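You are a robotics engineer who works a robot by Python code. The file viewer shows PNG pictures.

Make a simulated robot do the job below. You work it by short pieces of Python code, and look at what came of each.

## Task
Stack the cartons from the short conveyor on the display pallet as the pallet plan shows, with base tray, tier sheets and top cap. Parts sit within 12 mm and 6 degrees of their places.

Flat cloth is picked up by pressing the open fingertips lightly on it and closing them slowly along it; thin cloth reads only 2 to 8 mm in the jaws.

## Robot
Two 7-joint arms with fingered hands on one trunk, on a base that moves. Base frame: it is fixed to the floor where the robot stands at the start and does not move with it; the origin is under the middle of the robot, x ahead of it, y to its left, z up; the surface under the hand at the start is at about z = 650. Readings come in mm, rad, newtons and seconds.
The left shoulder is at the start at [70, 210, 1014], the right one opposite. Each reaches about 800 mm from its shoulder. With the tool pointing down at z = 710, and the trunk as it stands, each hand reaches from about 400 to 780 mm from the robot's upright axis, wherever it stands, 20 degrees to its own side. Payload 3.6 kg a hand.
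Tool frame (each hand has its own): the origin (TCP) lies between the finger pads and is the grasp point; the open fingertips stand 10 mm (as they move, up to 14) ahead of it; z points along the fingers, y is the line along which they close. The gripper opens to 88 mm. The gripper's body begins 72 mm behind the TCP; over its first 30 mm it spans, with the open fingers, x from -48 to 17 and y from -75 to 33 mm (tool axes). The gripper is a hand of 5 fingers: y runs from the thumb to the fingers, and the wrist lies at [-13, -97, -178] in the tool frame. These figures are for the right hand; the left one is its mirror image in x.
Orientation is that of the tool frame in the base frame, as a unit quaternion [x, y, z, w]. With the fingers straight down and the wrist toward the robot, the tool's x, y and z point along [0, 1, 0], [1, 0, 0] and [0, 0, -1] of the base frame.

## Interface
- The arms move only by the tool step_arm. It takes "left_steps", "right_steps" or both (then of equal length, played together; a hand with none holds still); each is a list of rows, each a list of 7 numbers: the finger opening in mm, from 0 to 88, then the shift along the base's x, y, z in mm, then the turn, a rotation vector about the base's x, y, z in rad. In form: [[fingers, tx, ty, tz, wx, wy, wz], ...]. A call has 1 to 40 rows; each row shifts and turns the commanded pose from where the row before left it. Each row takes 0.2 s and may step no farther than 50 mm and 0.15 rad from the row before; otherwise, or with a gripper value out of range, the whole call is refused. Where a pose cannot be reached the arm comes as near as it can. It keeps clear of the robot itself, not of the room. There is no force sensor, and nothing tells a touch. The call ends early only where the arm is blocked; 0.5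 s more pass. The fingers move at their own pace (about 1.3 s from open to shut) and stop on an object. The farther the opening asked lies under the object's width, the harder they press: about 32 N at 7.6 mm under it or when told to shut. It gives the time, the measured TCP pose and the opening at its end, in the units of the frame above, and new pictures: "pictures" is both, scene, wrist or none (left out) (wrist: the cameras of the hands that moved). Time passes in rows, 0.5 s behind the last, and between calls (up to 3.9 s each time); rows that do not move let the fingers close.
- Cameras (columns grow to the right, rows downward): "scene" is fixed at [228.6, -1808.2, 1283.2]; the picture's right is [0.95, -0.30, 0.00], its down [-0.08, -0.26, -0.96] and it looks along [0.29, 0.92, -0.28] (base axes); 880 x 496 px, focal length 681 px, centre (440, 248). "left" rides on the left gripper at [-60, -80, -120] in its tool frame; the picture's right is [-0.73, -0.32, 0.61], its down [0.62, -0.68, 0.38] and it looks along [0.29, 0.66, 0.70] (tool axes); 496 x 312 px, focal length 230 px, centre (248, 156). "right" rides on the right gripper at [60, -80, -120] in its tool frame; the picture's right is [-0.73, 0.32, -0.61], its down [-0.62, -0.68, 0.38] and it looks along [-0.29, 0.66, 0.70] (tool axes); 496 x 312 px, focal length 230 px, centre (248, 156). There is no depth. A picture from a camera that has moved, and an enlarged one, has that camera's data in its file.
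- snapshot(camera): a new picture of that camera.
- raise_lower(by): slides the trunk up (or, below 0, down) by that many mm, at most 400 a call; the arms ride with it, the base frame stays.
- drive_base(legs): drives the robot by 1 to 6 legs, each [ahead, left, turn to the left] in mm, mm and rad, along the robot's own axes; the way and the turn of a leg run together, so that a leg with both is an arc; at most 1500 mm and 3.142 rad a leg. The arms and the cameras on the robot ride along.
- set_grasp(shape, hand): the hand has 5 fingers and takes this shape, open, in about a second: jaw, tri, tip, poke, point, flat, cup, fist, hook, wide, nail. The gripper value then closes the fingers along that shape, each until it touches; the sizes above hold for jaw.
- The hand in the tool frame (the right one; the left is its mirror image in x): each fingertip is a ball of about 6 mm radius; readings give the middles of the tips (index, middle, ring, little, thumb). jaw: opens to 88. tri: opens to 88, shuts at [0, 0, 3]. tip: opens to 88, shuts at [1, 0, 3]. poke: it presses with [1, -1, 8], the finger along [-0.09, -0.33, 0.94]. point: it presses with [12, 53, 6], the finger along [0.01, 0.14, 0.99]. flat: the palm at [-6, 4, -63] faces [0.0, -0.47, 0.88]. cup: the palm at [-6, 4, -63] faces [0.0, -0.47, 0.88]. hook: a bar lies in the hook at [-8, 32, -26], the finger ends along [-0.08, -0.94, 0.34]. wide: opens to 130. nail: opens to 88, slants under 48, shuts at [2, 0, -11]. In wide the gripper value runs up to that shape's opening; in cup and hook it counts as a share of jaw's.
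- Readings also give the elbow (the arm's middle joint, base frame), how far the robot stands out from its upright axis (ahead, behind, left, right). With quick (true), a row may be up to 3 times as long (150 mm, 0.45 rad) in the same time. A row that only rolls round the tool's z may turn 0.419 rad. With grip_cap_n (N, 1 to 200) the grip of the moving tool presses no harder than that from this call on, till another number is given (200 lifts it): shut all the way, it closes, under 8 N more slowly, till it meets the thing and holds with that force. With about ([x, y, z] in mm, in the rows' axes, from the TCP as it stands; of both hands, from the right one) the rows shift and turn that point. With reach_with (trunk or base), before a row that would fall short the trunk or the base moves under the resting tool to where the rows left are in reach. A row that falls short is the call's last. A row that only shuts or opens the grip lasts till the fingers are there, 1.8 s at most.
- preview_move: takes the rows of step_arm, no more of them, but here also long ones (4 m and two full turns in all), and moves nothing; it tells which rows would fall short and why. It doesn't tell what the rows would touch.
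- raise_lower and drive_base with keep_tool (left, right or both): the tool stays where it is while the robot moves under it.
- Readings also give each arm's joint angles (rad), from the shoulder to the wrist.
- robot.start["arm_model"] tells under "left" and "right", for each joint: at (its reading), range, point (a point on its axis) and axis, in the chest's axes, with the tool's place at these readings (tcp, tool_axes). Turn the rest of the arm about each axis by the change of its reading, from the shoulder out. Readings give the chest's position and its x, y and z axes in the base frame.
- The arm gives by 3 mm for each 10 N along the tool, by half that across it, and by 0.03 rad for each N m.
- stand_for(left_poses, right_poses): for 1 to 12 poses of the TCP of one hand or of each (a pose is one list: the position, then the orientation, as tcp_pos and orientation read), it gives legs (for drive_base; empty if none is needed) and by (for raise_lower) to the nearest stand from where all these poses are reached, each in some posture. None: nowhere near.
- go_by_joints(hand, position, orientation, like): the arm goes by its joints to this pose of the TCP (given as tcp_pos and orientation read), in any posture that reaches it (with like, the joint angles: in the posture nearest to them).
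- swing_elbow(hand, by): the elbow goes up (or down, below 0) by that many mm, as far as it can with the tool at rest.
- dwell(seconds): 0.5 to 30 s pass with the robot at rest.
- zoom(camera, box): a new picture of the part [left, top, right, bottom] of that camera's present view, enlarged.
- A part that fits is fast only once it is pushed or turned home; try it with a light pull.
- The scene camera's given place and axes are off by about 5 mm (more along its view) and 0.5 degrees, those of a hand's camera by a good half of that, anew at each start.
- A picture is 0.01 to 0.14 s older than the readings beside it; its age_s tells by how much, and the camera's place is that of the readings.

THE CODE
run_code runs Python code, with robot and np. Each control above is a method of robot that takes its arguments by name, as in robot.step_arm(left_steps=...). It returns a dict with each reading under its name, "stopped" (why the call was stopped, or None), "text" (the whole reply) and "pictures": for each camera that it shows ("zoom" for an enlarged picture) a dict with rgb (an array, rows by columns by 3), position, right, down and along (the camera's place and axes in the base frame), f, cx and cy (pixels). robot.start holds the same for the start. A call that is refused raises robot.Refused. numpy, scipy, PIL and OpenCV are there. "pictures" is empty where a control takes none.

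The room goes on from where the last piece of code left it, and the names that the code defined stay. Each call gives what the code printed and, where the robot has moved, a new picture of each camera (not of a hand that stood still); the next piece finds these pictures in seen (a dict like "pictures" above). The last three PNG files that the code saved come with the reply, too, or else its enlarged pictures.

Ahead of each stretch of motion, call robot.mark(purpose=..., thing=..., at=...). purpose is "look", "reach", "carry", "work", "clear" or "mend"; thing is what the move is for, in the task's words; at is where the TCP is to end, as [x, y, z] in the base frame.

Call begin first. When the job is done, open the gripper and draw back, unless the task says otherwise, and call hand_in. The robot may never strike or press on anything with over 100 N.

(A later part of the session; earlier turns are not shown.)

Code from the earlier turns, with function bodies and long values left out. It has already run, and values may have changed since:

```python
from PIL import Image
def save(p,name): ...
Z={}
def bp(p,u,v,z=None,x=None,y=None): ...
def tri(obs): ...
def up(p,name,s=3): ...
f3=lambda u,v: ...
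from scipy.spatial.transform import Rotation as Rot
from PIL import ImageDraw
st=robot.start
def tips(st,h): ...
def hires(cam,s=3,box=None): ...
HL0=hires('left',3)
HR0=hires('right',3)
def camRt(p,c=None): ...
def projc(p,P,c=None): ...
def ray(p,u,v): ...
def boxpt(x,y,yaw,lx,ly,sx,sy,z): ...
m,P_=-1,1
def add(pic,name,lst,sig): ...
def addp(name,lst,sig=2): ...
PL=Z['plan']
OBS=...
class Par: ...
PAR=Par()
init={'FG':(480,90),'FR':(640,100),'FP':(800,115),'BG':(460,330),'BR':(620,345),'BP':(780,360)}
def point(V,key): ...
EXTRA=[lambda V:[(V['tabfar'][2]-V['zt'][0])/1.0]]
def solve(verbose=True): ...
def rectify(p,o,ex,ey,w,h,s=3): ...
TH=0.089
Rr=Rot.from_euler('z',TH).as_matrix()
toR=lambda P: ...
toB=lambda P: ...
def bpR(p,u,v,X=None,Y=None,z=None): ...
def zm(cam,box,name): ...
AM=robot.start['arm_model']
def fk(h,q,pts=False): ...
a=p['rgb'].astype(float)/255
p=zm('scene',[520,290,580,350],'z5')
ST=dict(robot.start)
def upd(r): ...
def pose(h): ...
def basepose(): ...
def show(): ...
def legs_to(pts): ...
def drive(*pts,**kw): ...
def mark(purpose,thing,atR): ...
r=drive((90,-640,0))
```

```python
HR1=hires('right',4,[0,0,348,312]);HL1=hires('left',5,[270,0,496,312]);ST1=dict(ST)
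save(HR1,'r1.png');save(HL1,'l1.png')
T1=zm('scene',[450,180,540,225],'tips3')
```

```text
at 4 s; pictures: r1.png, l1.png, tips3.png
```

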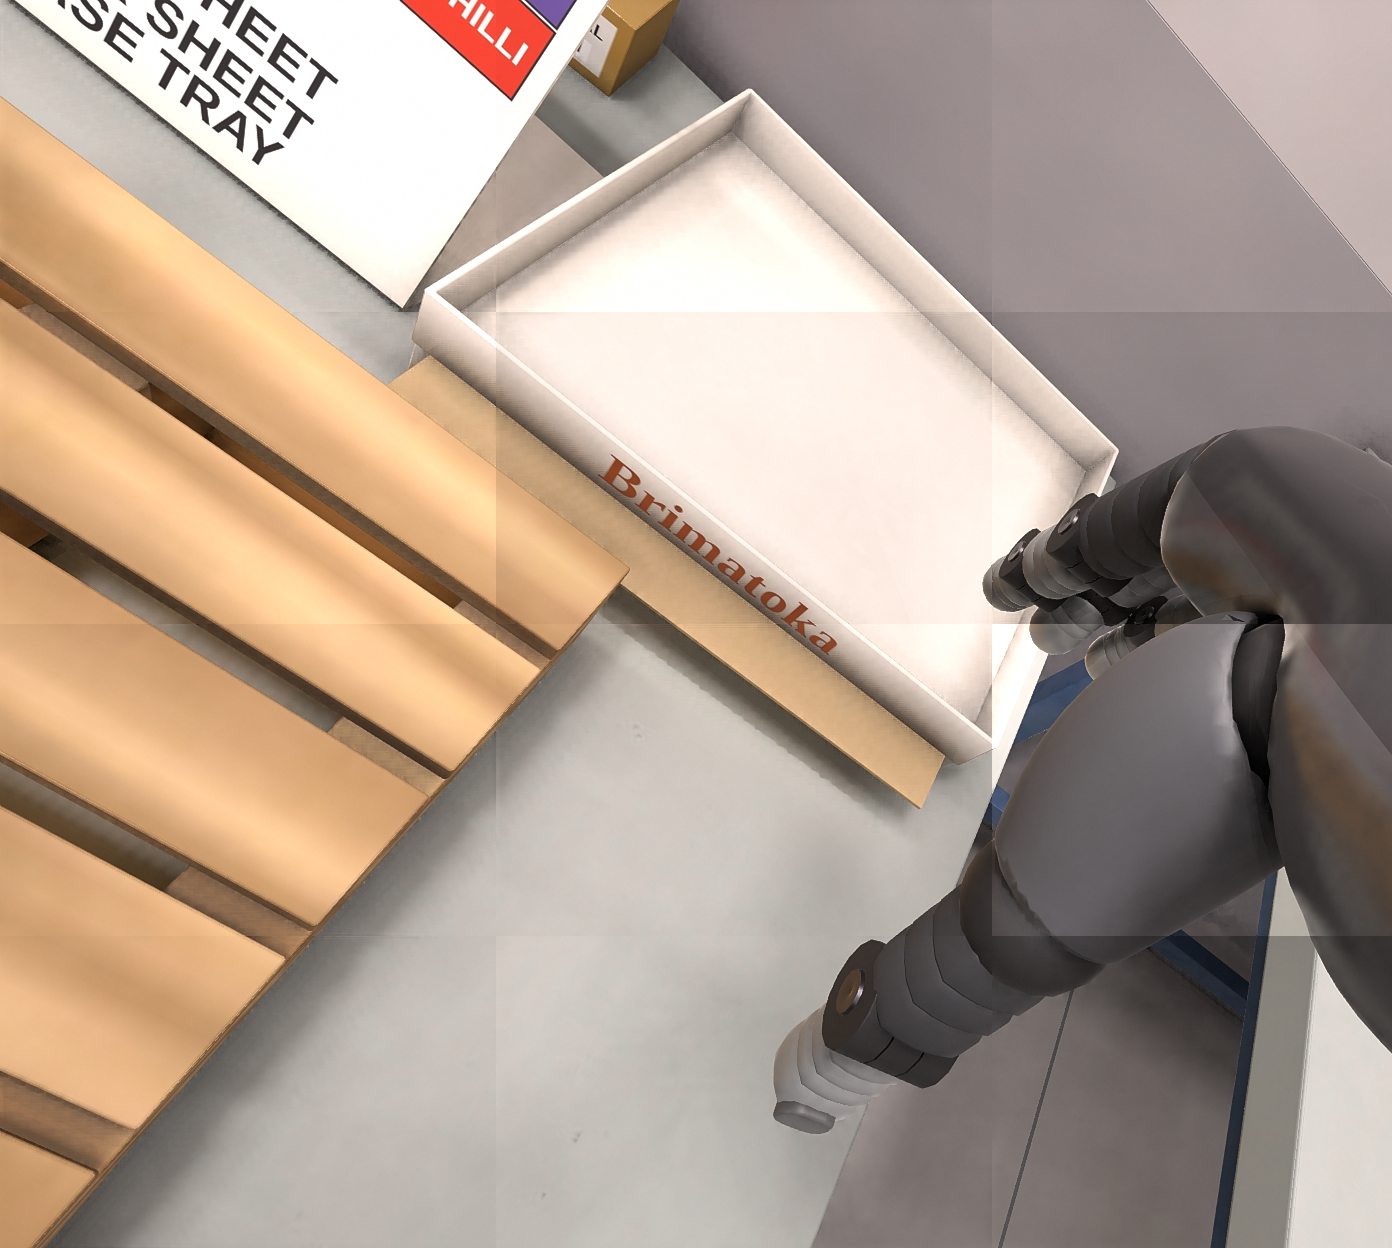

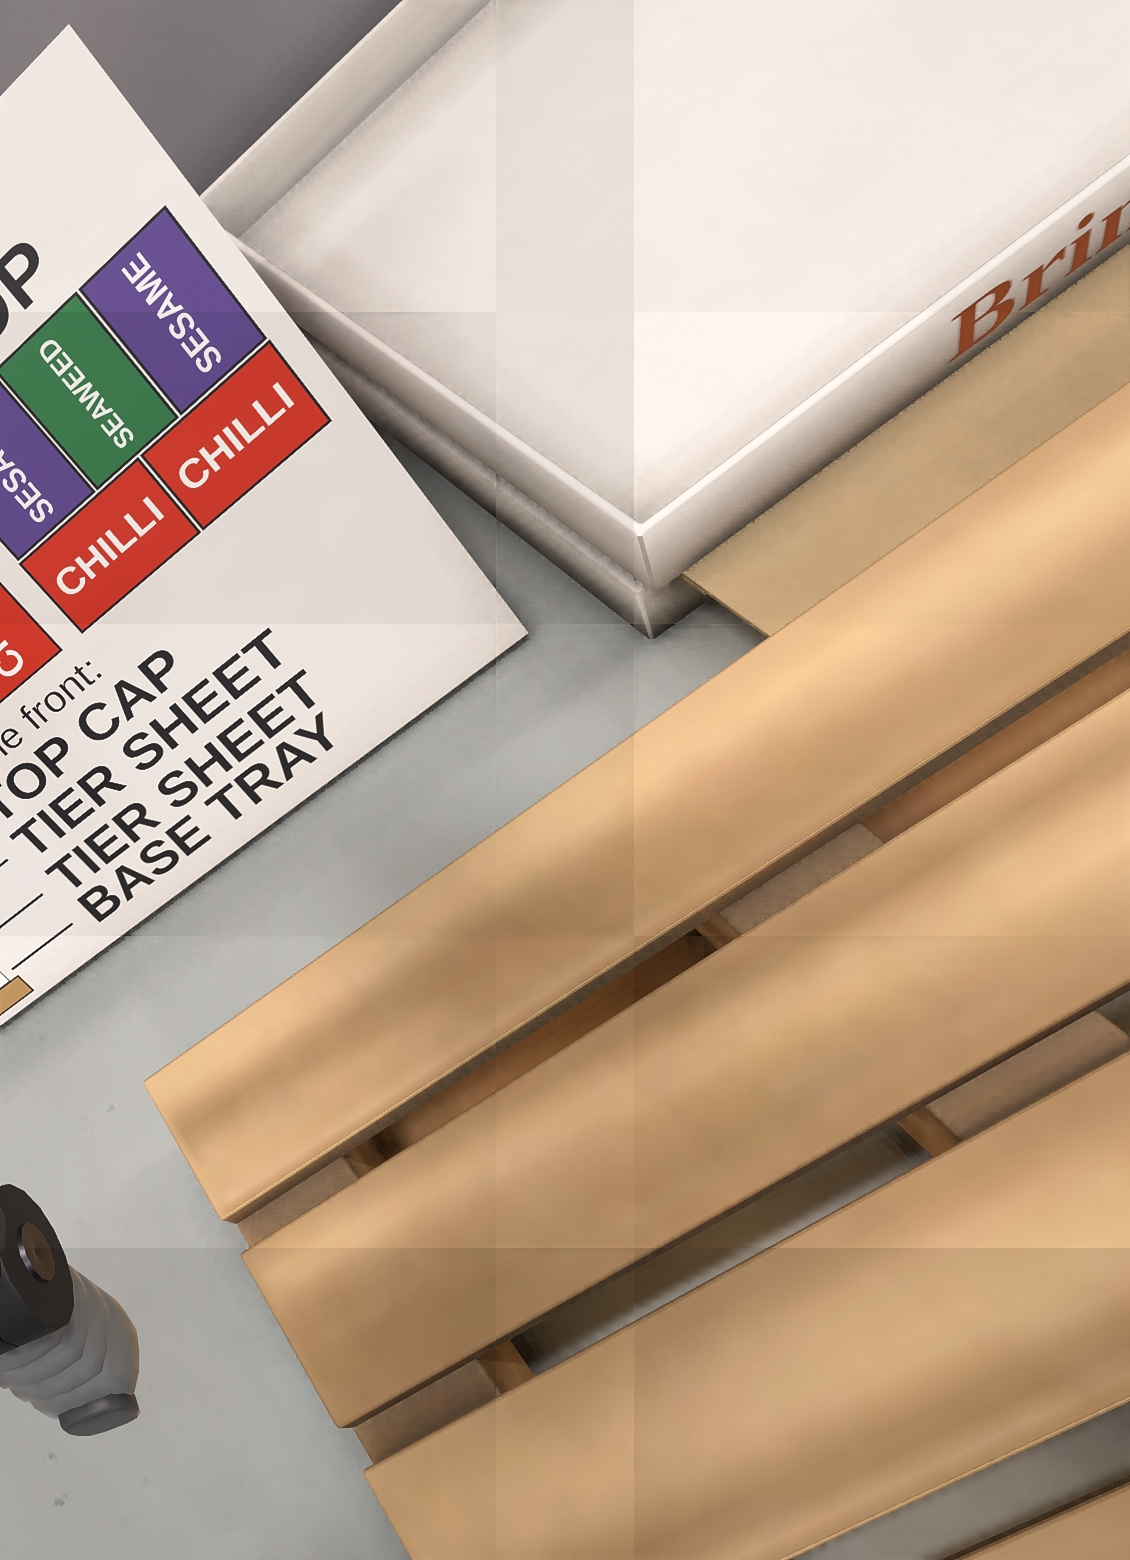

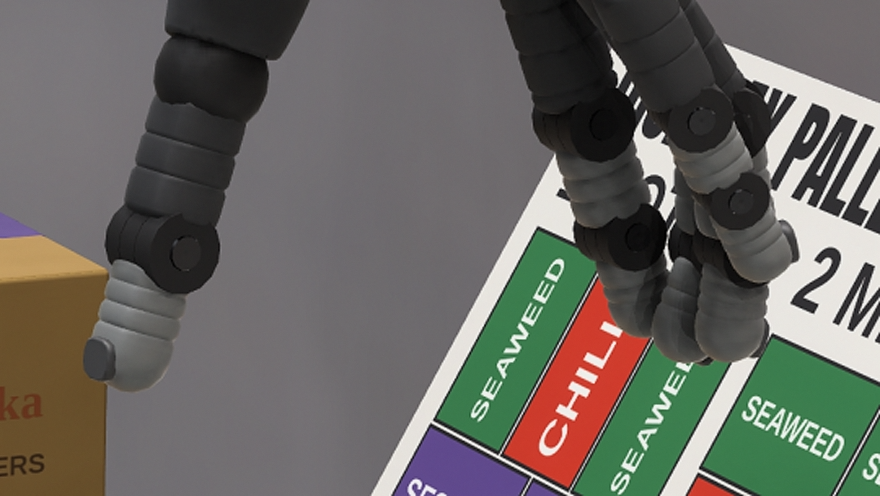

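```python
zm('left',[385,95,435,135],'lc')
zm('right',[215,170,265,210],'rc')
zm('right',[90,62,140,102],'rc2')
for n in('lc','rc','rc2'):
    im=Image.open(n+'.png');im.resize((992,624),Image.LANCZOS).save(n+'.png')
```

```text
at 4 s; pictures: lc.png, rc.png, rc2.png
```

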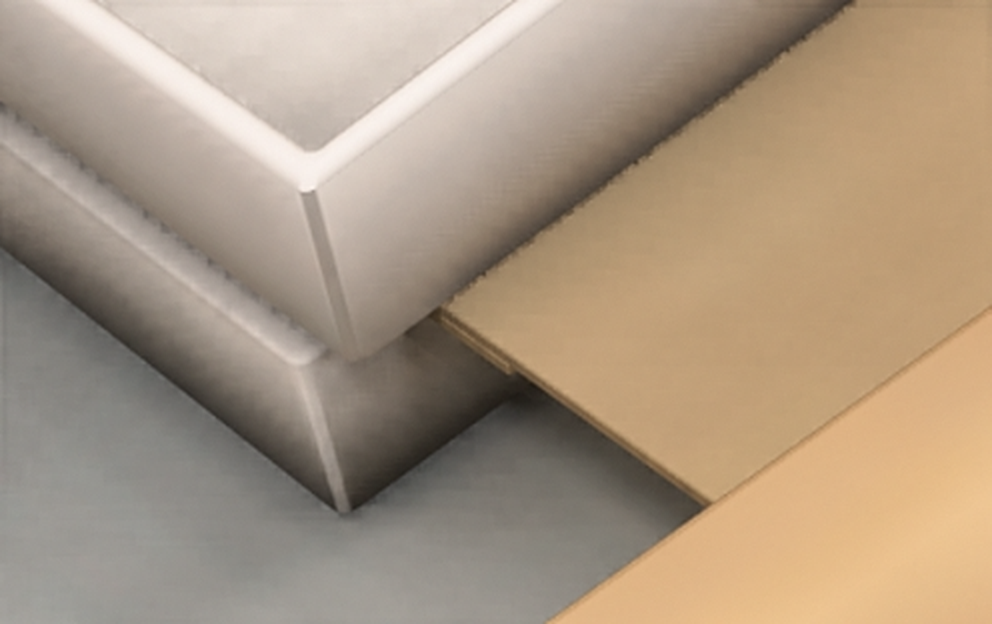

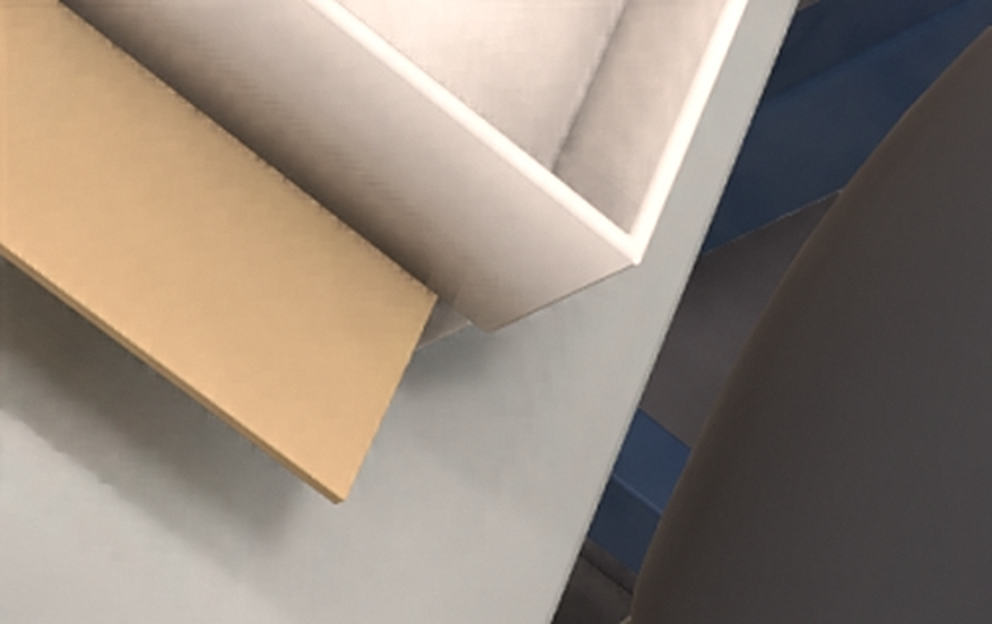

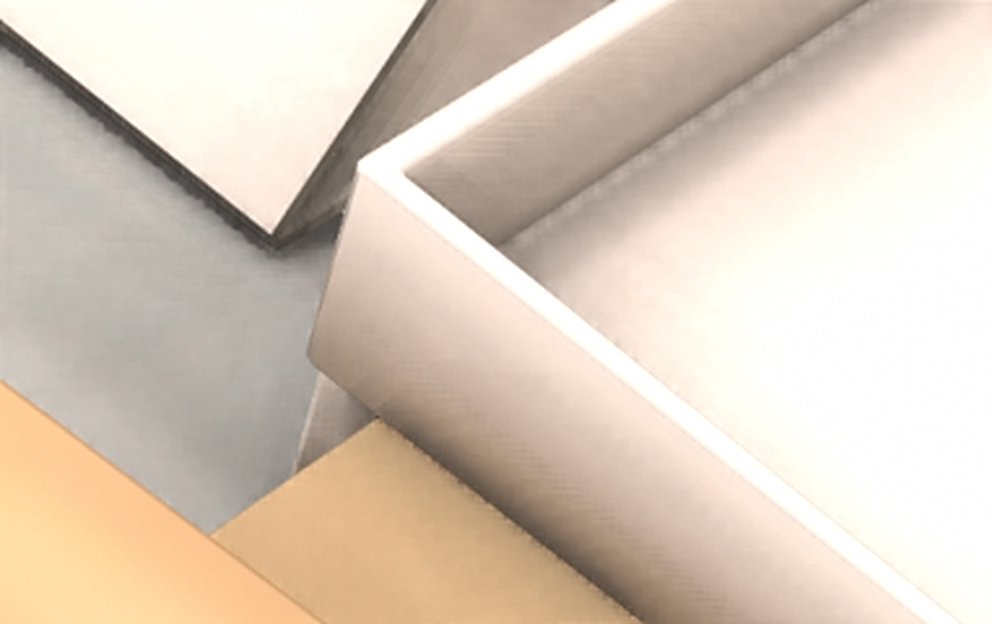

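```python
def regpic(p,name,sig=(0.002,0.002,0.003,1,1,1)):
    p['id']=name;PAR.add(name,np.zeros(6),sig)
regpic(HR1,'HR1');regpic(HL1,'HL1');regpic(HR0,'HR0');regpic(HL0,'HL0')
for n,i in(('lc','HL1'),('rc','HR1'),('rc2','HR1')): Z[n]['id']=i
PAR.add('tray',[1010,-720,0.089,310,370,697,38]);PAR.add('cap',[1010,-720,0.089,310,370,651,38])
add(HR1,'tray',[(m,1,1,425,291),(1,1,1,751,88),(1,m,1,1119,450),(m,m,1,993,750),(m,1,0,412,338),(m,m,0,961,764)],2)
add(HL1,'tray',[(m,1,1,640,537),(m,1,0,653,591)],2.5)
add(Z['tray'],'tray',[(m,1,1,95,139),(1,1,1,432,86)],1.5)
add(HL1,'cap',[(m,1,0,651,639),(m,1,1,639,591)],2.5)
add(HR1,'pal',[(1,m,1,630,570)],2);add(HL1,'pal',[(1,1,1,144,1082)],2.5)
OBS.append((HL1,('pt','plTR'),69,24,2.5))
OBS=[o for o in OBS if o[1]!=('pt','l1TR') and o[2:4]!=(243,462)]
def addp(name,lst,sig=2):
    for pic,u,v in lst: OBS.append((pic,('pt',name),u,v,sig))
    if name not in PAR.v: PAR.add(name,tri(lst)[0])
addp('plBR',[(HR1,402,305),(HL1,529,632)],2.5)
addp('l3BR',[(HR1,513,100),(HL1,331,420),(PL,537,367)],2.5)
addp('l3TR',[(HL1,165,206),(PL,613,229)],2.5)
addp('shL',[(HR1,429,355),(HL1,681,577)],2.5)
tR=tips(ST1,'right')
OBS+=[(T1,('fix',tuple(tR[4])),133,356,6),(T1,('fix',tuple(tR[3])),760,252,8)]
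EXTRA.append(lambda V:[(V['cap'][5]-V['zt'][0])/0.3,(V['cap'][2]-V['tray'][2])/.005,(V['cap'][3]-V['tray'][3])/1,(V['cap'][4]-V['tray'][4])/1,(V['shL'][2]-V['tray'][5])/.5])
sd=solve();V=PAR.v
for k in V:
    if not(k[:2] in init and len(k)==3): print(k,V[k],'+-',sd[k])
for k in('pal','tray','cap'): print(k,toR([*V[k][:2],0]),V[k][2]-TH)
zs=V['tray'][5]
print('sheet',bpR(HR1,921,807,z=zs),bpR(HR1,946,756,z=zs),toR(V['shL']),bpR(HR1,625,583,z=zs))
print('sheet2 corner',bpR(Z['lc'],511/2,374/2,z=zs-6),bpR(Z['lc'],511/2,362/2,z=zs))
print('table edge',bpR(HR1,811,1248,z=V['zt'][0]),bpR(HR1,990,800,z=V['zt'][0]), toR(V['plBR']),toR(V['plTR']))
for z in (850,): print('fg',bpR(HR1,1316,960,z=z),bpR(HR1,1286,1240,z=z))
```

```text
code9:98: RuntimeWarning: invalid value encountered in sqrt
  cov=np.linalg.pinv(s.jac.T@s.jac);sd=unp(np.sqrt(np.diag(cov)))
rms 0.470165225472368
  out right ('box', 'FR0', 1, -1, 0) (307, 293) [ 1.88  -3.721]
scene [-0.015  0.004 -0.008 -8.361  1.745  0.165] +- [0.001 0.002 0.001 2.377 1.601 4.227]
left [-0.003  0.006  0.004 -0.602  1.243 -2.65 ] +- [0.003 0.003 0.003 1.333 1.379 1.68 ]
right [-0.002  0.002 -0.     2.135  0.479 -7.987] +- [0.003 0.003 0.003 1.383 1.318 1.516]
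dim [112.678 172.475  84.063] +- [0.397 0.679 0.272]
z0 [651.292] +- [1.379]
zt [650.851] +- [1.332]
pal [ 614.266 -515.37     0.092  319.244  397.748   92.397] +- [0.864 1.407 0.002 1.144 1.238 0.733]
FG [481.736  90.716   0.08 ] +- [1.571 1.786 0.011]
FR [646.291 105.05    0.081] +- [1.621 1.789 0.01 ]
FP [810.355 119.645   0.083] +- [1.868 1.975 0.012]
BG [458.852 349.767   0.096] +- [1.915 3.041 0.013]
BR [643.016 364.593   0.095] +- [2.014 2.196 0.013]
BP [789.261 380.61    0.101] +- [2.393 3.792 0.014]
tabfar [1190.575   -0.236  650.807] +- [4.497 2.701 1.647]
plTL [990.128 -79.795 915.287] +- [2.41  2.179 1.668]
plTR [1023.317 -497.508  916.211] +- [2.358 1.986 1.618]
l1TL [957.66  -93.282 856.824] +- [2.324 2.192 1.766]
l1BL [905.967 -96.952 766.493] +- [2.224 2.241 1.948]
l1BR [ 913.221 -223.489  767.798] +- [2.187 2.501 2.033]
l1TR [ 781.484 -247.344  897.811] +- [nan nan  0.]
HR1 [-0.    -0.    -0.     0.285 -0.176  0.129] +- [0.002 0.002 0.003 0.93  0.939 0.948]
HL1 [ 0.     0.     0.    -0.004  0.214 -0.106] +- [0.002 0.002 0.003 0.898 0.937 0.923]
HR0 [ 0.     0.    -0.    -0.386  0.072  0.134] +- [0.002 0.002 0.002 0.933 0.906 0.935]
HL0 [-0.     0.001 -0.001 -0.15  -0.11   0.165] +- [0.002 0.002 0.003 0.889 0.906 0.915]
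tray [1007.31  -713.566    0.088  311.598  369.034  699.011   36.415] +- [2.111 1.993 0.004 1.864 2.002 1.946 1.313]
cap [1015.979 -712.261    0.088  311.598  369.034  650.851   38.42 ] +- [2.635 2.43  0.007 2.116 2.238 1.365 2.672]
plBR [ 871.65  -509.874  661.217] +- [2.262 1.975 3.275]
l3BR [ 936.31  -494.147  767.862] +- [1.93  1.933 1.82 ]
l3TR [ 988.56  -489.433  857.682] +- [2.19  1.98  1.722]
shL [ 835.139 -553.27   698.901] +- [1.692 1.847 1.986]
pal [ 566.028 -567.927    0.   ] 0.0027780531953453674
tray [ 939.9   -800.274    0.   ] -0.0011415476809337327
cap [ 948.651 -799.745    0.   ] -0.001141547680642313
sheet [ 743.745 -971.996  699.011] [ 782.665 -973.111  699.011] [ 782.658 -625.309  698.901] [ 744.891 -767.015  699.011]
sheet2 corner [ 774.337 -626.85   693.011] [ 772.577 -626.022  699.011]
table edge [  536.517 -1037.609   650.851] [  809.46  -1038.257   650.851] [ 822.881 -585.331  661.217] [ 975.047 -586.494  916.211]
fg [  718.971 -1138.324   850.   ] [  592.695 -1136.84    850.   ]
at 4 s; pictures: none, as the robot has not moved
```

```python
OBS=[o for o in OBS]; PAR.v.pop('l1TR',None)
RN=np.array([[0,1,0],[1,0,0],[0,0,-1.]]).T
def ori(yaw=0,pitch=0,roll=0):
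    # yaw about vertical, then pitch (fingers forward +), then roll about room X; degrees
    return (Rot.from_euler('x',roll,degrees=True)*Rot.from_euler('y',-pitch,degrees=True)*Rot.from_euler('z',yaw,degrees=True)).as_matrix()@RN
def rv(R): return Rot.from_matrix(R).as_rotvec()
def rm(w): return Rot.from_rotvec(w).as_matrix()
def rod(ax,a):
    K=np.array([[0,-ax[2],ax[1]],[ax[2],0,-ax[0]],[-ax[1],ax[0],0]]);return np.eye(3)+np.sin(a)*K+(1-np.cos(a))*K@K
AMn={h:dict(pt=np.array(AM[h]['point']),ax=np.array(AM[h]['axis'])/np.linalg.norm(AM[h]['axis'],axis=1)[:,None],at=np.array(AM[h]['at']),rg=np.array(AM[h]['range']),tcp=np.array(AM[h]['tcp']),T=np.array(AM[h]['tool_axes']).T) for h in AM}
def fkj(h,q):
    a=AMn[h];R=np.eye(3);t=np.zeros(3);pts=[];axs=[]
    for i in range(7):
        pts.append(R@a['pt'][i]+t);axs.append(R@a['ax'][i])
        Ri=rod(a['ax'][i],q[i]-a['at'][i]);t=t+R@(a['pt'][i]-Ri@a['pt'][i]);R=R@Ri
    P=R@a['tcp']+t;pts=np.array(pts);axs=np.array(axs)
    J=np.vstack([np.cross(axs,P-pts).T/300,axs.T])
    return P,R@a['T'],pts,J
def ik(h,P,R,q0,stand,it=60,centre=0.05):
    X,Y,A,zc=stand;Rb=rm([0,0,A]);Pc=Rb.T@(np.array(P,float)-[X,Y,zc]);Rc=Rb.T@R
    q=np.array(q0,float);rg=AMn[h]['rg']
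    for k in range(it):
        p,T,pts,J=fkj(h,q);e=np.r_[(Pc-p)/300,rv(Rc@T.T)]
        d=np.minimum(q-rg[:,0],rg[:,1]-q);w=np.clip(d/0.25,0.03,1)
        Jw=J*w;Ji=w[:,None]*Jw.T@np.linalg.inv(Jw@Jw.T+1e-4*np.eye(6))
        g=np.clip(0.4-(q-rg[:,0]),0,1)-np.clip(0.4-(rg[:,1]-q),0,1)
        dq=Ji@e+(np.eye(7)-np.linalg.pinv(J)@J)@g*centre*(k<it-10)*5
        n=np.abs(dq).max();dq*=min(1,0.3/max(n,1e-9));q=np.clip(q+dq,rg[:,0],rg[:,1])
    p,T,pts,J=fkj(h,q)
    return dict(q=q,err=np.linalg.norm(Pc-p),aerr=np.linalg.norm(rv(Rc@T.T)),marg=np.minimum(q-rg[:,0],rg[:,1]-q).min(),pts=pts@Rb.T+[X,Y,zc])
def ikp(h,P,R,stand,q0=None):
    s=ik(h,P,R,ST[h+'_joint angles'] if q0 is None else q0,stand)
    print(h,np.round(P),'err %.1f %.3f marg %.2f'%(s['err'],s['aerr'],s['marg']),'q',s['q'].round(2),'elb',s['pts'][3].round(0),'wr',s['pts'][5].round(0));return s
def path(start,wps,acc=14,wacc=0.05):
    """start: {hand:(P,R,g)}; wps: list of dict(hand=(P,R,g) | None entries keep, v=mm per row, r=blend radius, hold=rows)"""
    hs=list(start);keys=[{h:(np.array(start[h][0],float),start[h][1],start[h][2]) for h in hs}]
    for w in wps:
        k={}
        for h in hs:
            a=keys[-1][h];b=w.get(h,(None,None,None));b=tuple(b)+(None,)*(3-len(b))
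            k[h]=tuple(a[i] if b[i] is None else (np.array(b[i],float) if i==0 else b[i]) for i in range(3))
        keys.append(k)
    n=len(wps);KW=45/0.135;KG=2.5
    L=[max(1e-3,max(max(np.linalg.norm(keys[i+1][h][0]-keys[i][h][0]),KW*np.linalg.norm(rv(keys[i+1][h][1]@keys[i][h][1].T)),wps[i].get('kg',KG)*abs(keys[i+1][h][2]-keys[i][h][2])) for h in hs)) for i in range(n)]
    S=np.r_[0,np.cumsum(L)]
    rad=[0]+[min(wps[i].get('r',40),L[i]*0.5,L[i+1]*0.5) for i in range(n-1)]+[0]
    def ramp(x,r): return max(x,0) if r<=0 or abs(x)>=r else (x+r)**2/(4*r)
    def at(s):
        out={}
        fr=[(ramp(s-S[i],rad[i])-ramp(s-S[i+1],rad[i+1]))/L[i] for i in range(n)]
        for h in hs:
            P,R,g=keys[0][h];P=P.copy()
            for i in range(n):
                if fr[i]<=0: continue
                a,b=keys[i][h],keys[i+1][h];P+=fr[i]*(b[0]-a[0]);R=rm(fr[i]*rv(b[1]@a[1].T))@R;g=g+fr[i]*(b[2]-a[2])
            out[h]=(P,R,g)
        return out
    ss=np.unique(np.r_[np.linspace(0,S[-1],max(50,int(S[-1]))),S]);seg=np.clip(np.searchsorted(S,ss,side='right')-1,0,n-1)
    v=np.array([wps[i].get('v',45) for i in seg],float);v[0]=v[-1]=3
    for i in range(1,n):
        if rad[i]<=0: v[np.argmin(abs(ss-S[i]))]=3
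    for i in range(1,len(ss)): v[i]=min(v[i],np.sqrt(v[i-1]**2+2*acc*(ss[i]-ss[i-1])))
    for i in range(len(ss)-2,-1,-1): v[i]=min(v[i],np.sqrt(v[i+1]**2+2*acc*(ss[i+1]-ss[i])))
    T=np.r_[0,np.cumsum(np.diff(ss)/((v[1:]+v[:-1])/2))];N=max(1,int(np.ceil(T[-1])))
    return [keys[0]]+[at(np.interp(T[-1]*(j+1)/N,T,ss)) for j in range(N)]
GRIP={'left':88,'right':88}
def rows_of(ps):
    out={}
    for h in ps[0]:
        out[h+'_steps']=[[float(np.clip(b[h][2],0,130))]+[float(x) for x in toB(b[h][0]-a[h][0])]+[float(x) for x in toB(rv(b[h][1]@a[h][1].T))] for a,b in zip(ps[:-1],ps[1:])]
    return out
CMD={}
def plan(wps,cmd=False,**kw):
    hs=[h for h in('left','right') if any(h in w for w in wps)]
    return path({h:((CMD[h][0],CMD[h][1],GRIP[h]) if cmd else (*pose(h),GRIP[h])) for h in hs},wps,**kw)
def prev(wps,**kw):
    rows=rows_of(plan(wps,**kw));n=len(next(iter(rows.values())))
    if n>40:
        ps=plan(wps,**kw);idx=np.unique(np.linspace(0,n,41).round().astype(int));rows=rows_of([ps[i] for i in idx])
    t=robot.preview_move(**rows)['text'];print(n,'rows:',t);return t
def go(wps,cmd=False,hold=0,acc=14,**kw):
    ps=plan(wps,cmd,acc=acc);ps+=[ps[-1]]*hold;rows=rows_of(ps);n=len(ps)-1
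    nc=int(np.ceil(n/40));cut=np.linspace(0,n,nc+1).round().astype(int)
    for a,b in zip(cut[:-1],cut[1:]):
        r=upd(robot.step_arm(**{k:v[a:b] for k,v in rows.items()},**kw))
        for h in ps[0]: GRIP[h]=ps[b][h][2];CMD[h]=ps[b][h][:2]
        if r['stopped']: print('STOPPED',r['stopped']);print(r['text'][:600]);raise RuntimeError('stopped')
    for h in ps[0]:
        p,R=pose(h);print(' ',h,'rows',n,'at',p.round(1),'off',(p-ps[-1][h][0]).round(1),rv(R@ps[-1][h][1].T).round(3),'open',ST[h+'_opening'])
    return r
for X in (250,290):
  for zc in (1015,1100):
    print(X,zc)
    ikp('left',[785.6,-680,720],ori(0,0),(X,-630,0,zc));ikp('right',[940,-983,720],ori(90,20),(X,-630,0,zc))
    ikp('left',[785.6,-680,830],ori(0,0),(X,-630,0,zc));ikp('right',[940,-983,830],ori(90,20),(X,-630,0,zc))
```

```text
250 1015
left [ 786. -680.  720.] err 0.0 0.000 marg 0.34 q [ 1.7   0.08 -2.12  1.58  0.97 -1.07  1.81] elb [ 624. -421. 1042.] wr [ 689. -667.  898.]
right [ 940 -983  720] err 39.9 0.035 marg 0.00 q [ 1.32  0.4  -0.79  0.09  1.6  -1.41 -2.18] elb [ 603. -942.  963.] wr [  863. -1058.   894.]
left [ 786. -680.  830.] err 0.0 0.000 marg 0.38 q [ 2.02  0.08 -2.13  1.66  1.29 -1.03  1.71] elb [ 600. -420. 1137.] wr [ 689. -667. 1008.]
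right [ 940 -983  830] err 56.2 0.180 marg 0.00 q [ 1.63  0.47 -1.56  0.09  2.25 -1.41 -2.1 ] elb [ 604. -952. 1033.] wr [  864. -1085.  1049.]
250 1100
left [ 786. -680.  720.] err 0.0 0.000 marg 0.17 q [ 1.17  0.16 -1.7   1.43  0.53 -1.24  1.54] elb [ 599. -400.  977.] wr [ 689. -667.  898.]
right [ 940 -983  720] err 62.8 0.124 marg 0.09 q [ 1.19  0.23  1.09  0.19 -0.16 -1.32 -2.4 ] elb [ 594. -935. 1003.] wr [  857. -1025.   911.]
left [ 786. -680.  830.] err 0.0 0.000 marg 0.36 q [ 1.79  0.07 -2.13  1.61  1.05 -1.05  1.81] elb [ 621. -422. 1153.] wr [ 689. -667. 1008.]
right [ 940 -983  830] err 25.4 0.060 marg 0.02 q [ 1.4   0.43 -0.97  0.08  1.75 -1.39 -2.16] elb [ 604. -948. 1068.] wr [  864. -1075.  1020.]
290 1015
left [ 786. -680.  720.] err 0.0 0.000 marg 0.34 q [ 1.8   0.04 -2.21  1.74  0.98 -1.07  2.  ] elb [ 660. -432. 1070.] wr [ 689. -667.  898.]
right [ 940 -983  720] err 0.0 0.000 marg 0.08 q [ 1.25  0.58 -1.11  0.39  1.94 -1.34 -2.06] elb [ 618. -988.  943.] wr [  891. -1080.   891.]
left [ 786. -680.  830.] err 0.0 0.000 marg 0.39 q [ 2.11  0.06 -2.16  1.82  1.29 -1.02  1.87] elb [ 629. -425. 1161.] wr [ 689. -667. 1008.]
right [ 940 -983  830] err 0.0 0.000 marg 0.10 q [ 1.57  0.74 -1.66  0.65  2.34 -1.31 -1.89] elb [  604. -1025.  1014.] wr [  891. -1080.  1001.]
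290 1100
left [ 786. -680.  720.] err 0.0 0.000 marg 0.26 q [ 1.45  0.09 -2.1   1.59  0.71 -1.16  1.92] elb [ 661. -418. 1049.] wr [ 689. -667.  898.]
right [ 940 -983  720] err 62.9 0.127 marg 0.00 q [ 1.11  0.32  0.17  0.14  0.75 -1.41 -2.33] elb [ 630. -940.  997.] wr [  884. -1034.   885.]
left [ 786. -680.  830.] err 0.0 0.000 marg 0.36 q [ 1.88  0.04 -2.2   1.77  1.05 -1.06  1.98] elb [ 655. -431. 1178.] wr [ 689. -667. 1008.]
right [ 940 -983  830] err 0.0 0.000 marg 0.10 q [ 1.3   0.65 -1.27  0.51  2.07 -1.31 -1.99] elb [  611. -1005.  1041.] wr [  891. -1080.  1001.]
at 4 s; pictures: none, as the robot has not moved
```

```python
mark('reach','base tray',[905,-983,718])
r=drive((290,-632,0));show()
W=[dict(left=([775,-672,880],ori(0,0),40),right=([895,-983,880],ori(90,25),40),r=70),
   dict(left=([785.6,-680,775],None,36),right=([905,-983,775],None,36))]
prev(W)
```

```text
t 6.3 base [ 287.3 -633.2] 0.001 chest z 1013.9 stopped None
  left [ 837.7 -423.7 1013.1] y [ 1.     0.    -0.003] z [-0.003 -0.003 -1.   ] open 87.8 elb [ 549. -206. 1114.] q [ 2.05  0.89 -1.62  1.78  1.43 -1.41  0.9 ]
  right [ 763.9 -833.  1013.6] y [ 1.     0.    -0.001] z [-0.001 -0.001 -1.   ] open 87.6 elb [  509. -1082.  1131.] q [ 2.26  0.98 -1.78  2.06  1.52 -1.41  1.08]
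18 rows: every row is in reach
left fingertips at the last pose, as now bent (base frame): [[891.0, -609.0, 774.0], [891.0, -594.0, 773.0], [890.0, -581.0, 776.0], [887.0, -568.0, 792.0], [792.0, -612.0, 774.0]]
right fingertips at the last pose, as now bent (base frame): [[981.0, -849.0, 772.0], [993.0, -846.0, 777.0], [1005.0, -845.0, 785.0], [1010.0, -847.0, 805.0], [993.0, -947.0, 775.0]]
at 6 s; pictures: scene, right, left
```

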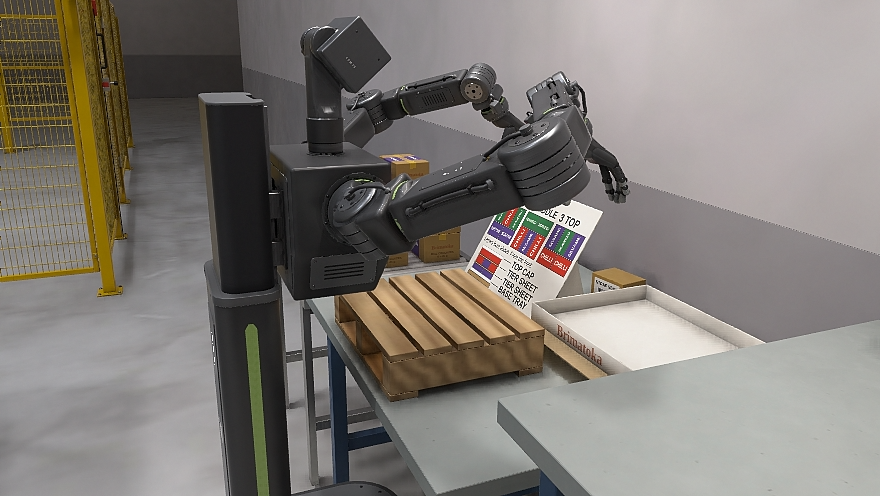

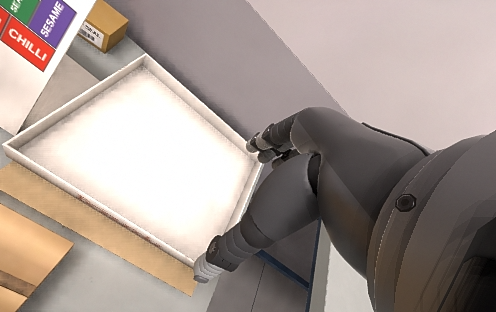

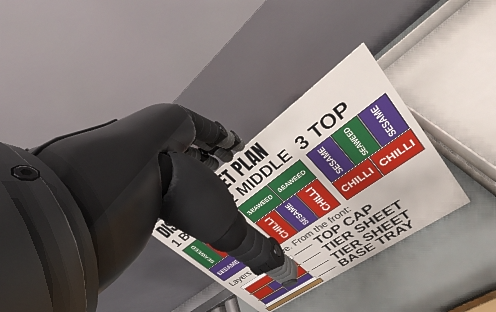

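```python
HR2=hires('right',4,[0,0,300,312]);save(HR2,'r2.png')
mark('reach','base tray',[905,-983,718])
go(W);show()
def overlay(p,segs,name,pts=(),s=1):
    im=Image.fromarray(p['rgb'])
    if s!=1: im=im.resize((im.width*s,im.height*s),Image.LANCZOS)
    d=ImageDraw.Draw(im);R,t=camRt(p)
    for a,b in segs:
        Ps=toB(np.linspace(a,b,30));Ps=Ps[((Ps-t)@R)[:,2]>20]
        if len(Ps)>1: d.line([tuple(x*s-0.5) for x in projc(p,Ps)],fill='cyan',width=1)
    for P in pts:
        u,v=projc(p,toB(P))*s-.5;d.ellipse([u-3,v-3,u+3,v+3],outline='magenta')
    im.save(name)
def boxsegs(X,Y,a,lx,ly,z0,z1,bottom=True):
    c=[(m,m),(1,m),(1,1),(m,1)];S=[]
    for i in range(4):
        A,B=c[i],c[(i+1)%4]
        S.append((boxpt(X,Y,a,lx,ly,*A,z1),boxpt(X,Y,a,lx,ly,*B,z1)))
        if bottom: S+= [(boxpt(X,Y,a,lx,ly,*A,z0),boxpt(X,Y,a,lx,ly,*B,z0)),(boxpt(X,Y,a,lx,ly,*A,z0),boxpt(X,Y,a,lx,ly,*A,z1))]
    return S
HR3=hires('right',3);HL3=hires('left',3)
sg=boxsegs(940,-800.3,0,311.6,369,699,735.4,False)
overlay(HR3,sg,'r3.png');overlay(HL3,sg,'l3.png')
```

```text
left rows 18 at [ 784.2 -680.2  776.4] off [-1.4 -0.2  1.4] [0.    0.003 0.   ] open 36.2
  right rows 18 at [ 904.9 -981.1  774.7] off [-0.1  1.9 -0.3] [-0.001  0.    -0.001] open 36.8
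t 11.1 base [ 287.3 -633.2] 0.001 chest z 1013.0 stopped None
  left [ 784.2 -680.2  776.4] y [ 1.     0.    -0.003] z [-0.003  0.    -1.   ] open 36.2 elb [ 651. -414. 1097.] q [ 1.9   0.11 -2.11  1.82  1.08 -1.13  1.9 ]
  right [ 904.9 -981.1  774.7] y [ 0.001  1.    -0.001] z [ 0.422 -0.001 -0.906] open 36.8 elb [  554. -1078.  1001.] q [ 1.53  0.97 -1.76  1.1   2.38 -1.   -1.89]
at 11 s; pictures: scene, right, left, r2.png, r3.png, l3.png
```

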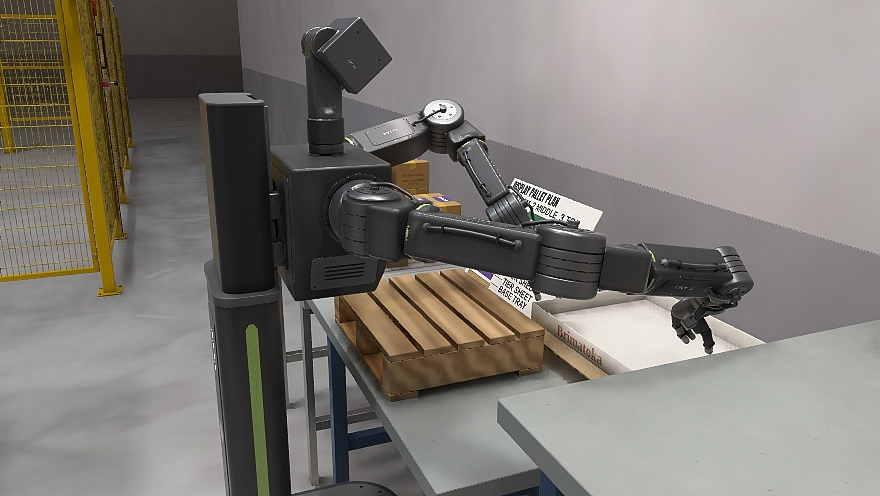

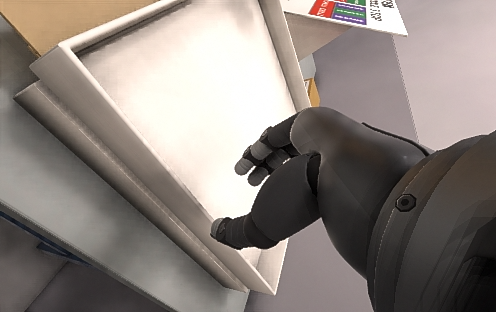

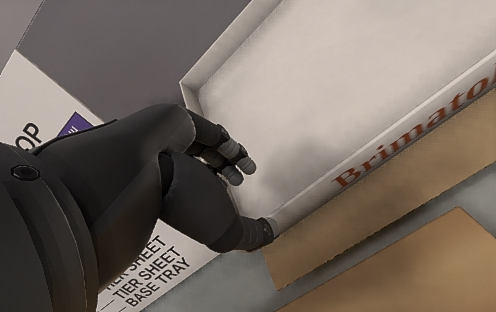

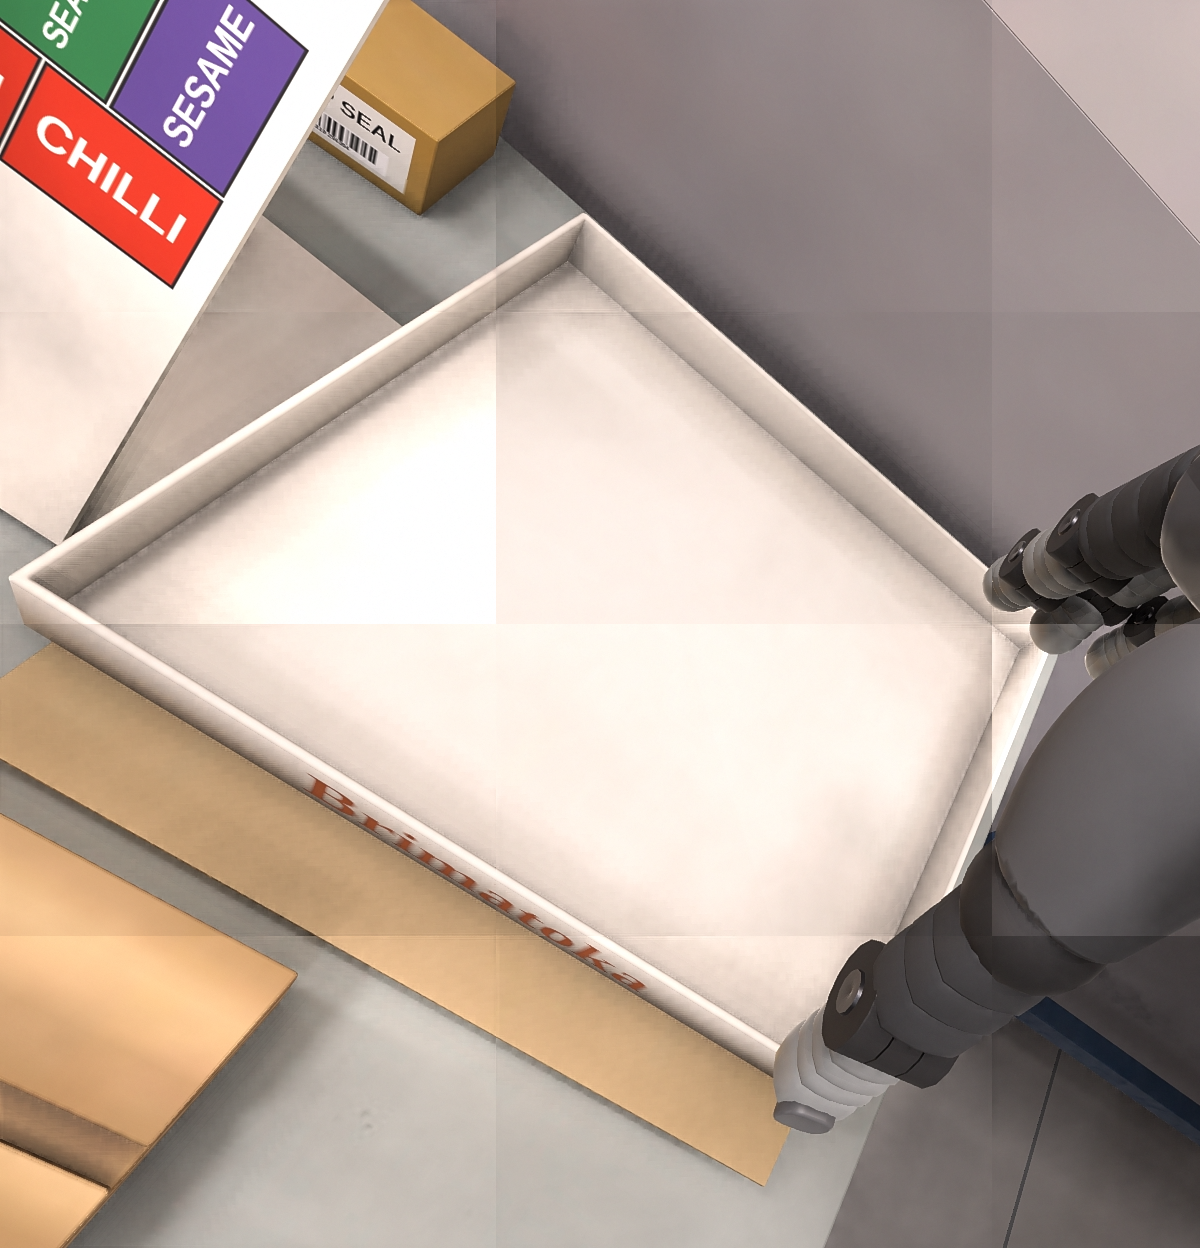

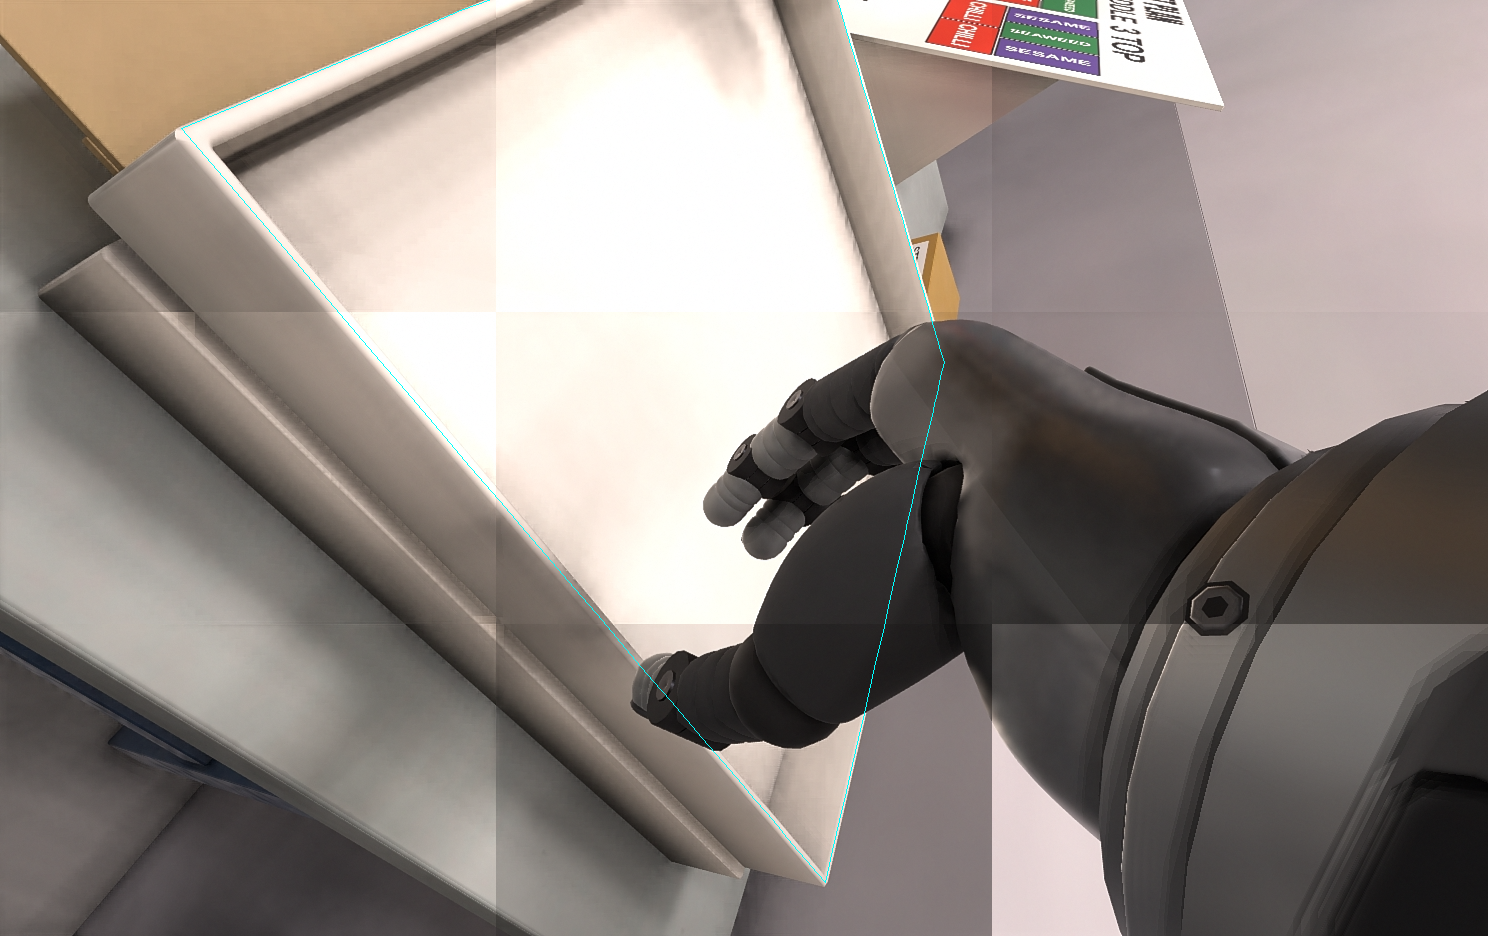

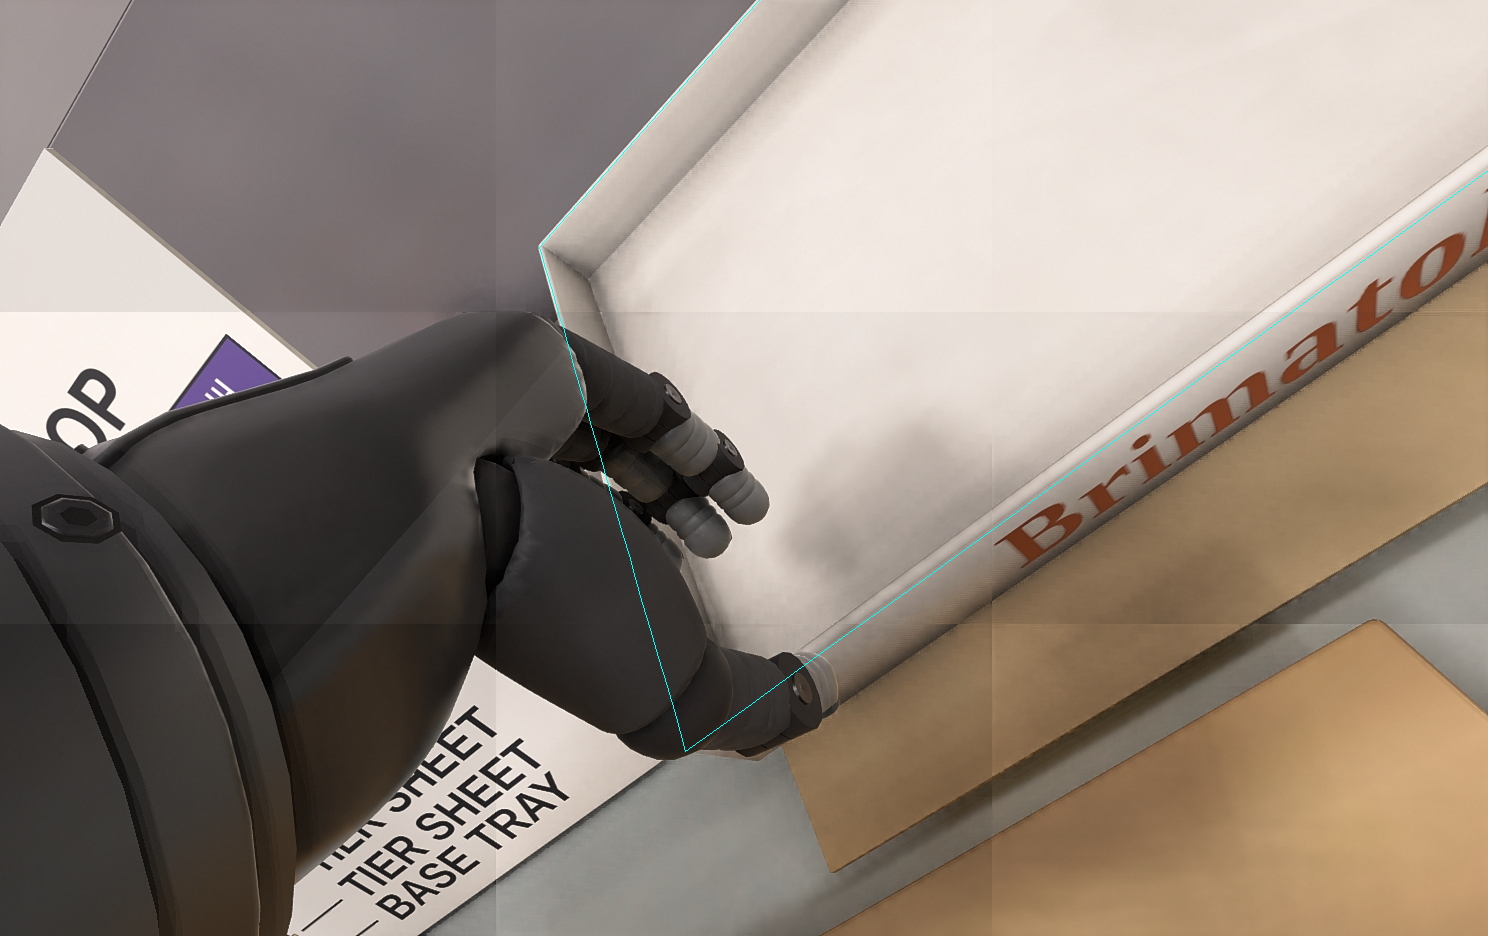

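```python
regpic(HR2,'HR2');regpic(HR3,'HR3');regpic(HL3,'HL3')
add(HR2,'tray',[(m,1,1,8,578),(1,1,1,585,211),(m,1,0,20,625)],2)
add(HR2,'pal',[(1,m,1,299,973)],2)
add(HR3,'tray',[(m,m,1,173,130),(1,m,1,827,887),(m,m,0,85,200)],2.5)
add(HR3,'cap',[(m,m,0,36,293),(m,m,1,101,249),(1,m,1,742,879),(1,m,0,670,861)],2.5)
add(HL3,'tray',[(1,1,1,537,246)],2);add(HL3,'pal',[(1,m,1,1378,617)],2.5)
OBS+=[(HL3,('pt','plTR'),44,148,2),(HL3,('pt','l3TR'),227,334,2),(HR2,('pt','l3TR'),308,50,2),(HR2,('pt','l3BR'),174,289,2),(HR2,('pt','shL'),53,643,2),(HL3,('pt','plBR'),667,760,3)]
addp('shFR',[(HR1,921,806),(HR2,765,1186)]);addp('shFL',[(HL3,834,872),(HR1,921,806)][:1]+[(HL1,800,655)],50)
OBS=[o for o in OBS if o[1]!=('pt','shFL')];PAR.v.pop('shFL')
EXTRA[1]=lambda V:[(V['cap'][5]-V['zt'][0])/0.3,(V['cap'][2]-V['tray'][2])/.01,(V['cap'][3]-V['tray'][3])/10,(V['cap'][4]-V['tray'][4])/10,(V['shL'][2]-V['tray'][5])/.5,(V['shFR'][2]-V['tray'][5])/.5]
sd=solve();V=PAR.v
for k in ('scene','left','right','dim','z0','zt','pal','tray','cap','HR2','HR3','HL3'): print(k,V[k],'+-',sd[k])
for k in('pal','tray','cap'): print(k,toR([*V[k][:2],0]),V[k][2]-TH)
zs=V['tray'][5];zr=zs+V['tray'][6]
print('sheet',toR(V['shFR']),bpR(HL3,834,872,z=zs),'sheet2',bpR(HR3,88,140,z=zs-3.5),bpR(HR3,82,147,z=zs-6))
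print('inner rim',bpR(HR3,212,148,z=zr),bpR(HR2,31,580,z=zr),bpR(HR2,584,219,z=zr))
a=bpR(HR2,584,219,z=zr);print('floor',bpR(HR2,570,262,X=a[0]),bpR(HL3,591,277,X=a[0]))
print(ST['left_fingertips'],ST['right_fingertips'])
```

```text
rms 1.0623043332339206
  out right ('box', 'FR0', 1, -1, 0) (307, 293) [ 2.056 -3.576]
  out right ('box', 'tray', -1, -1, 1) (993, 750) [ 4.032 -1.738]
  out right ('pt', 'plBR') (402, 305) [-26.061 -29.565]
  out left ('pt', 'plBR') (667, 760) [ 9.306 -2.736]
scene [-0.015  0.004 -0.009 -8.437  1.514 -0.049] +- [0.001 0.001 0.001 2.104 1.562 3.007]
left [-0.001  0.006  0.003 -0.359  1.79  -1.682] +- [0.003 0.003 0.002 1.173 1.096 1.359]
right [-0.002  0.001  0.001  2.753  0.885 -7.666] +- [0.002 0.002 0.002 1.104 1.113 1.256]
dim [112.703 172.389  84.068] +- [0.355 0.638 0.242]
z0 [650.995] +- [1.218]
zt [650.723] +- [1.172]
pal [ 614.637 -515.418    0.092  319.428  397.834   92.433] +- [0.72  1.001 0.002 0.933 0.99  0.704]
tray [1008.169 -713.638    0.088  312.284  370.394  697.654   37.957] +- [1.226 1.057 0.003 1.349 1.263 1.454 0.894]
cap [1017.751 -713.573    0.086  314.747  372.367  650.723   39.513] +- [1.661 1.133 0.003 2.476 1.837 1.206 1.13 ]
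HR2 [-0.     0.    -0.001  0.169 -0.232 -0.427] +- [0.002 0.002 0.002 0.819 0.847 0.87 ]
HR3 [ 0.     0.001 -0.    -0.01   0.348  0.036] +- [0.002 0.002 0.002 0.904 0.94  0.873]
HL3 [-0.    -0.    -0.001 -0.132 -0.071 -0.391] +- [0.002 0.002 0.002 0.793 0.826 0.878]
pal [ 566.393 -568.009    0.   ] 0.0030052083942338215
tray [ 940.748 -800.422    0.   ] -0.0008014181196198816
cap [ 950.298 -801.209    0.   ] -0.0025660929140941674
sheet [ 745.045 -973.499  697.692] [ 745.645 -626.536  697.654] sheet2 [ 776.146 -975.728  694.154] [ 776.487 -976.313  691.654]
inner rim [ 788.552 -982.488  735.611] [ 788.193 -618.607  735.611] [1092.171 -617.577  735.611]
floor [1092.171 -619.837  702.024] [1092.171 -621.136  701.167]
[[-4.6, 24.1, 3.0], [8.9, 24.2, 2.9], [24.2, 24.9, 0.5], [37.0, 26.4, -10.1], [-0.3, -25.1, 1.9]] [[5.2, 23.5, 3.0], [-9.2, 24.4, 2.7], [-23.2, 24.8, -0.1], [-36.0, 26.6, -10.1], [0.3, -25.7, 2.6]]
at 11 s; pictures: none, as the robot has not moved
```

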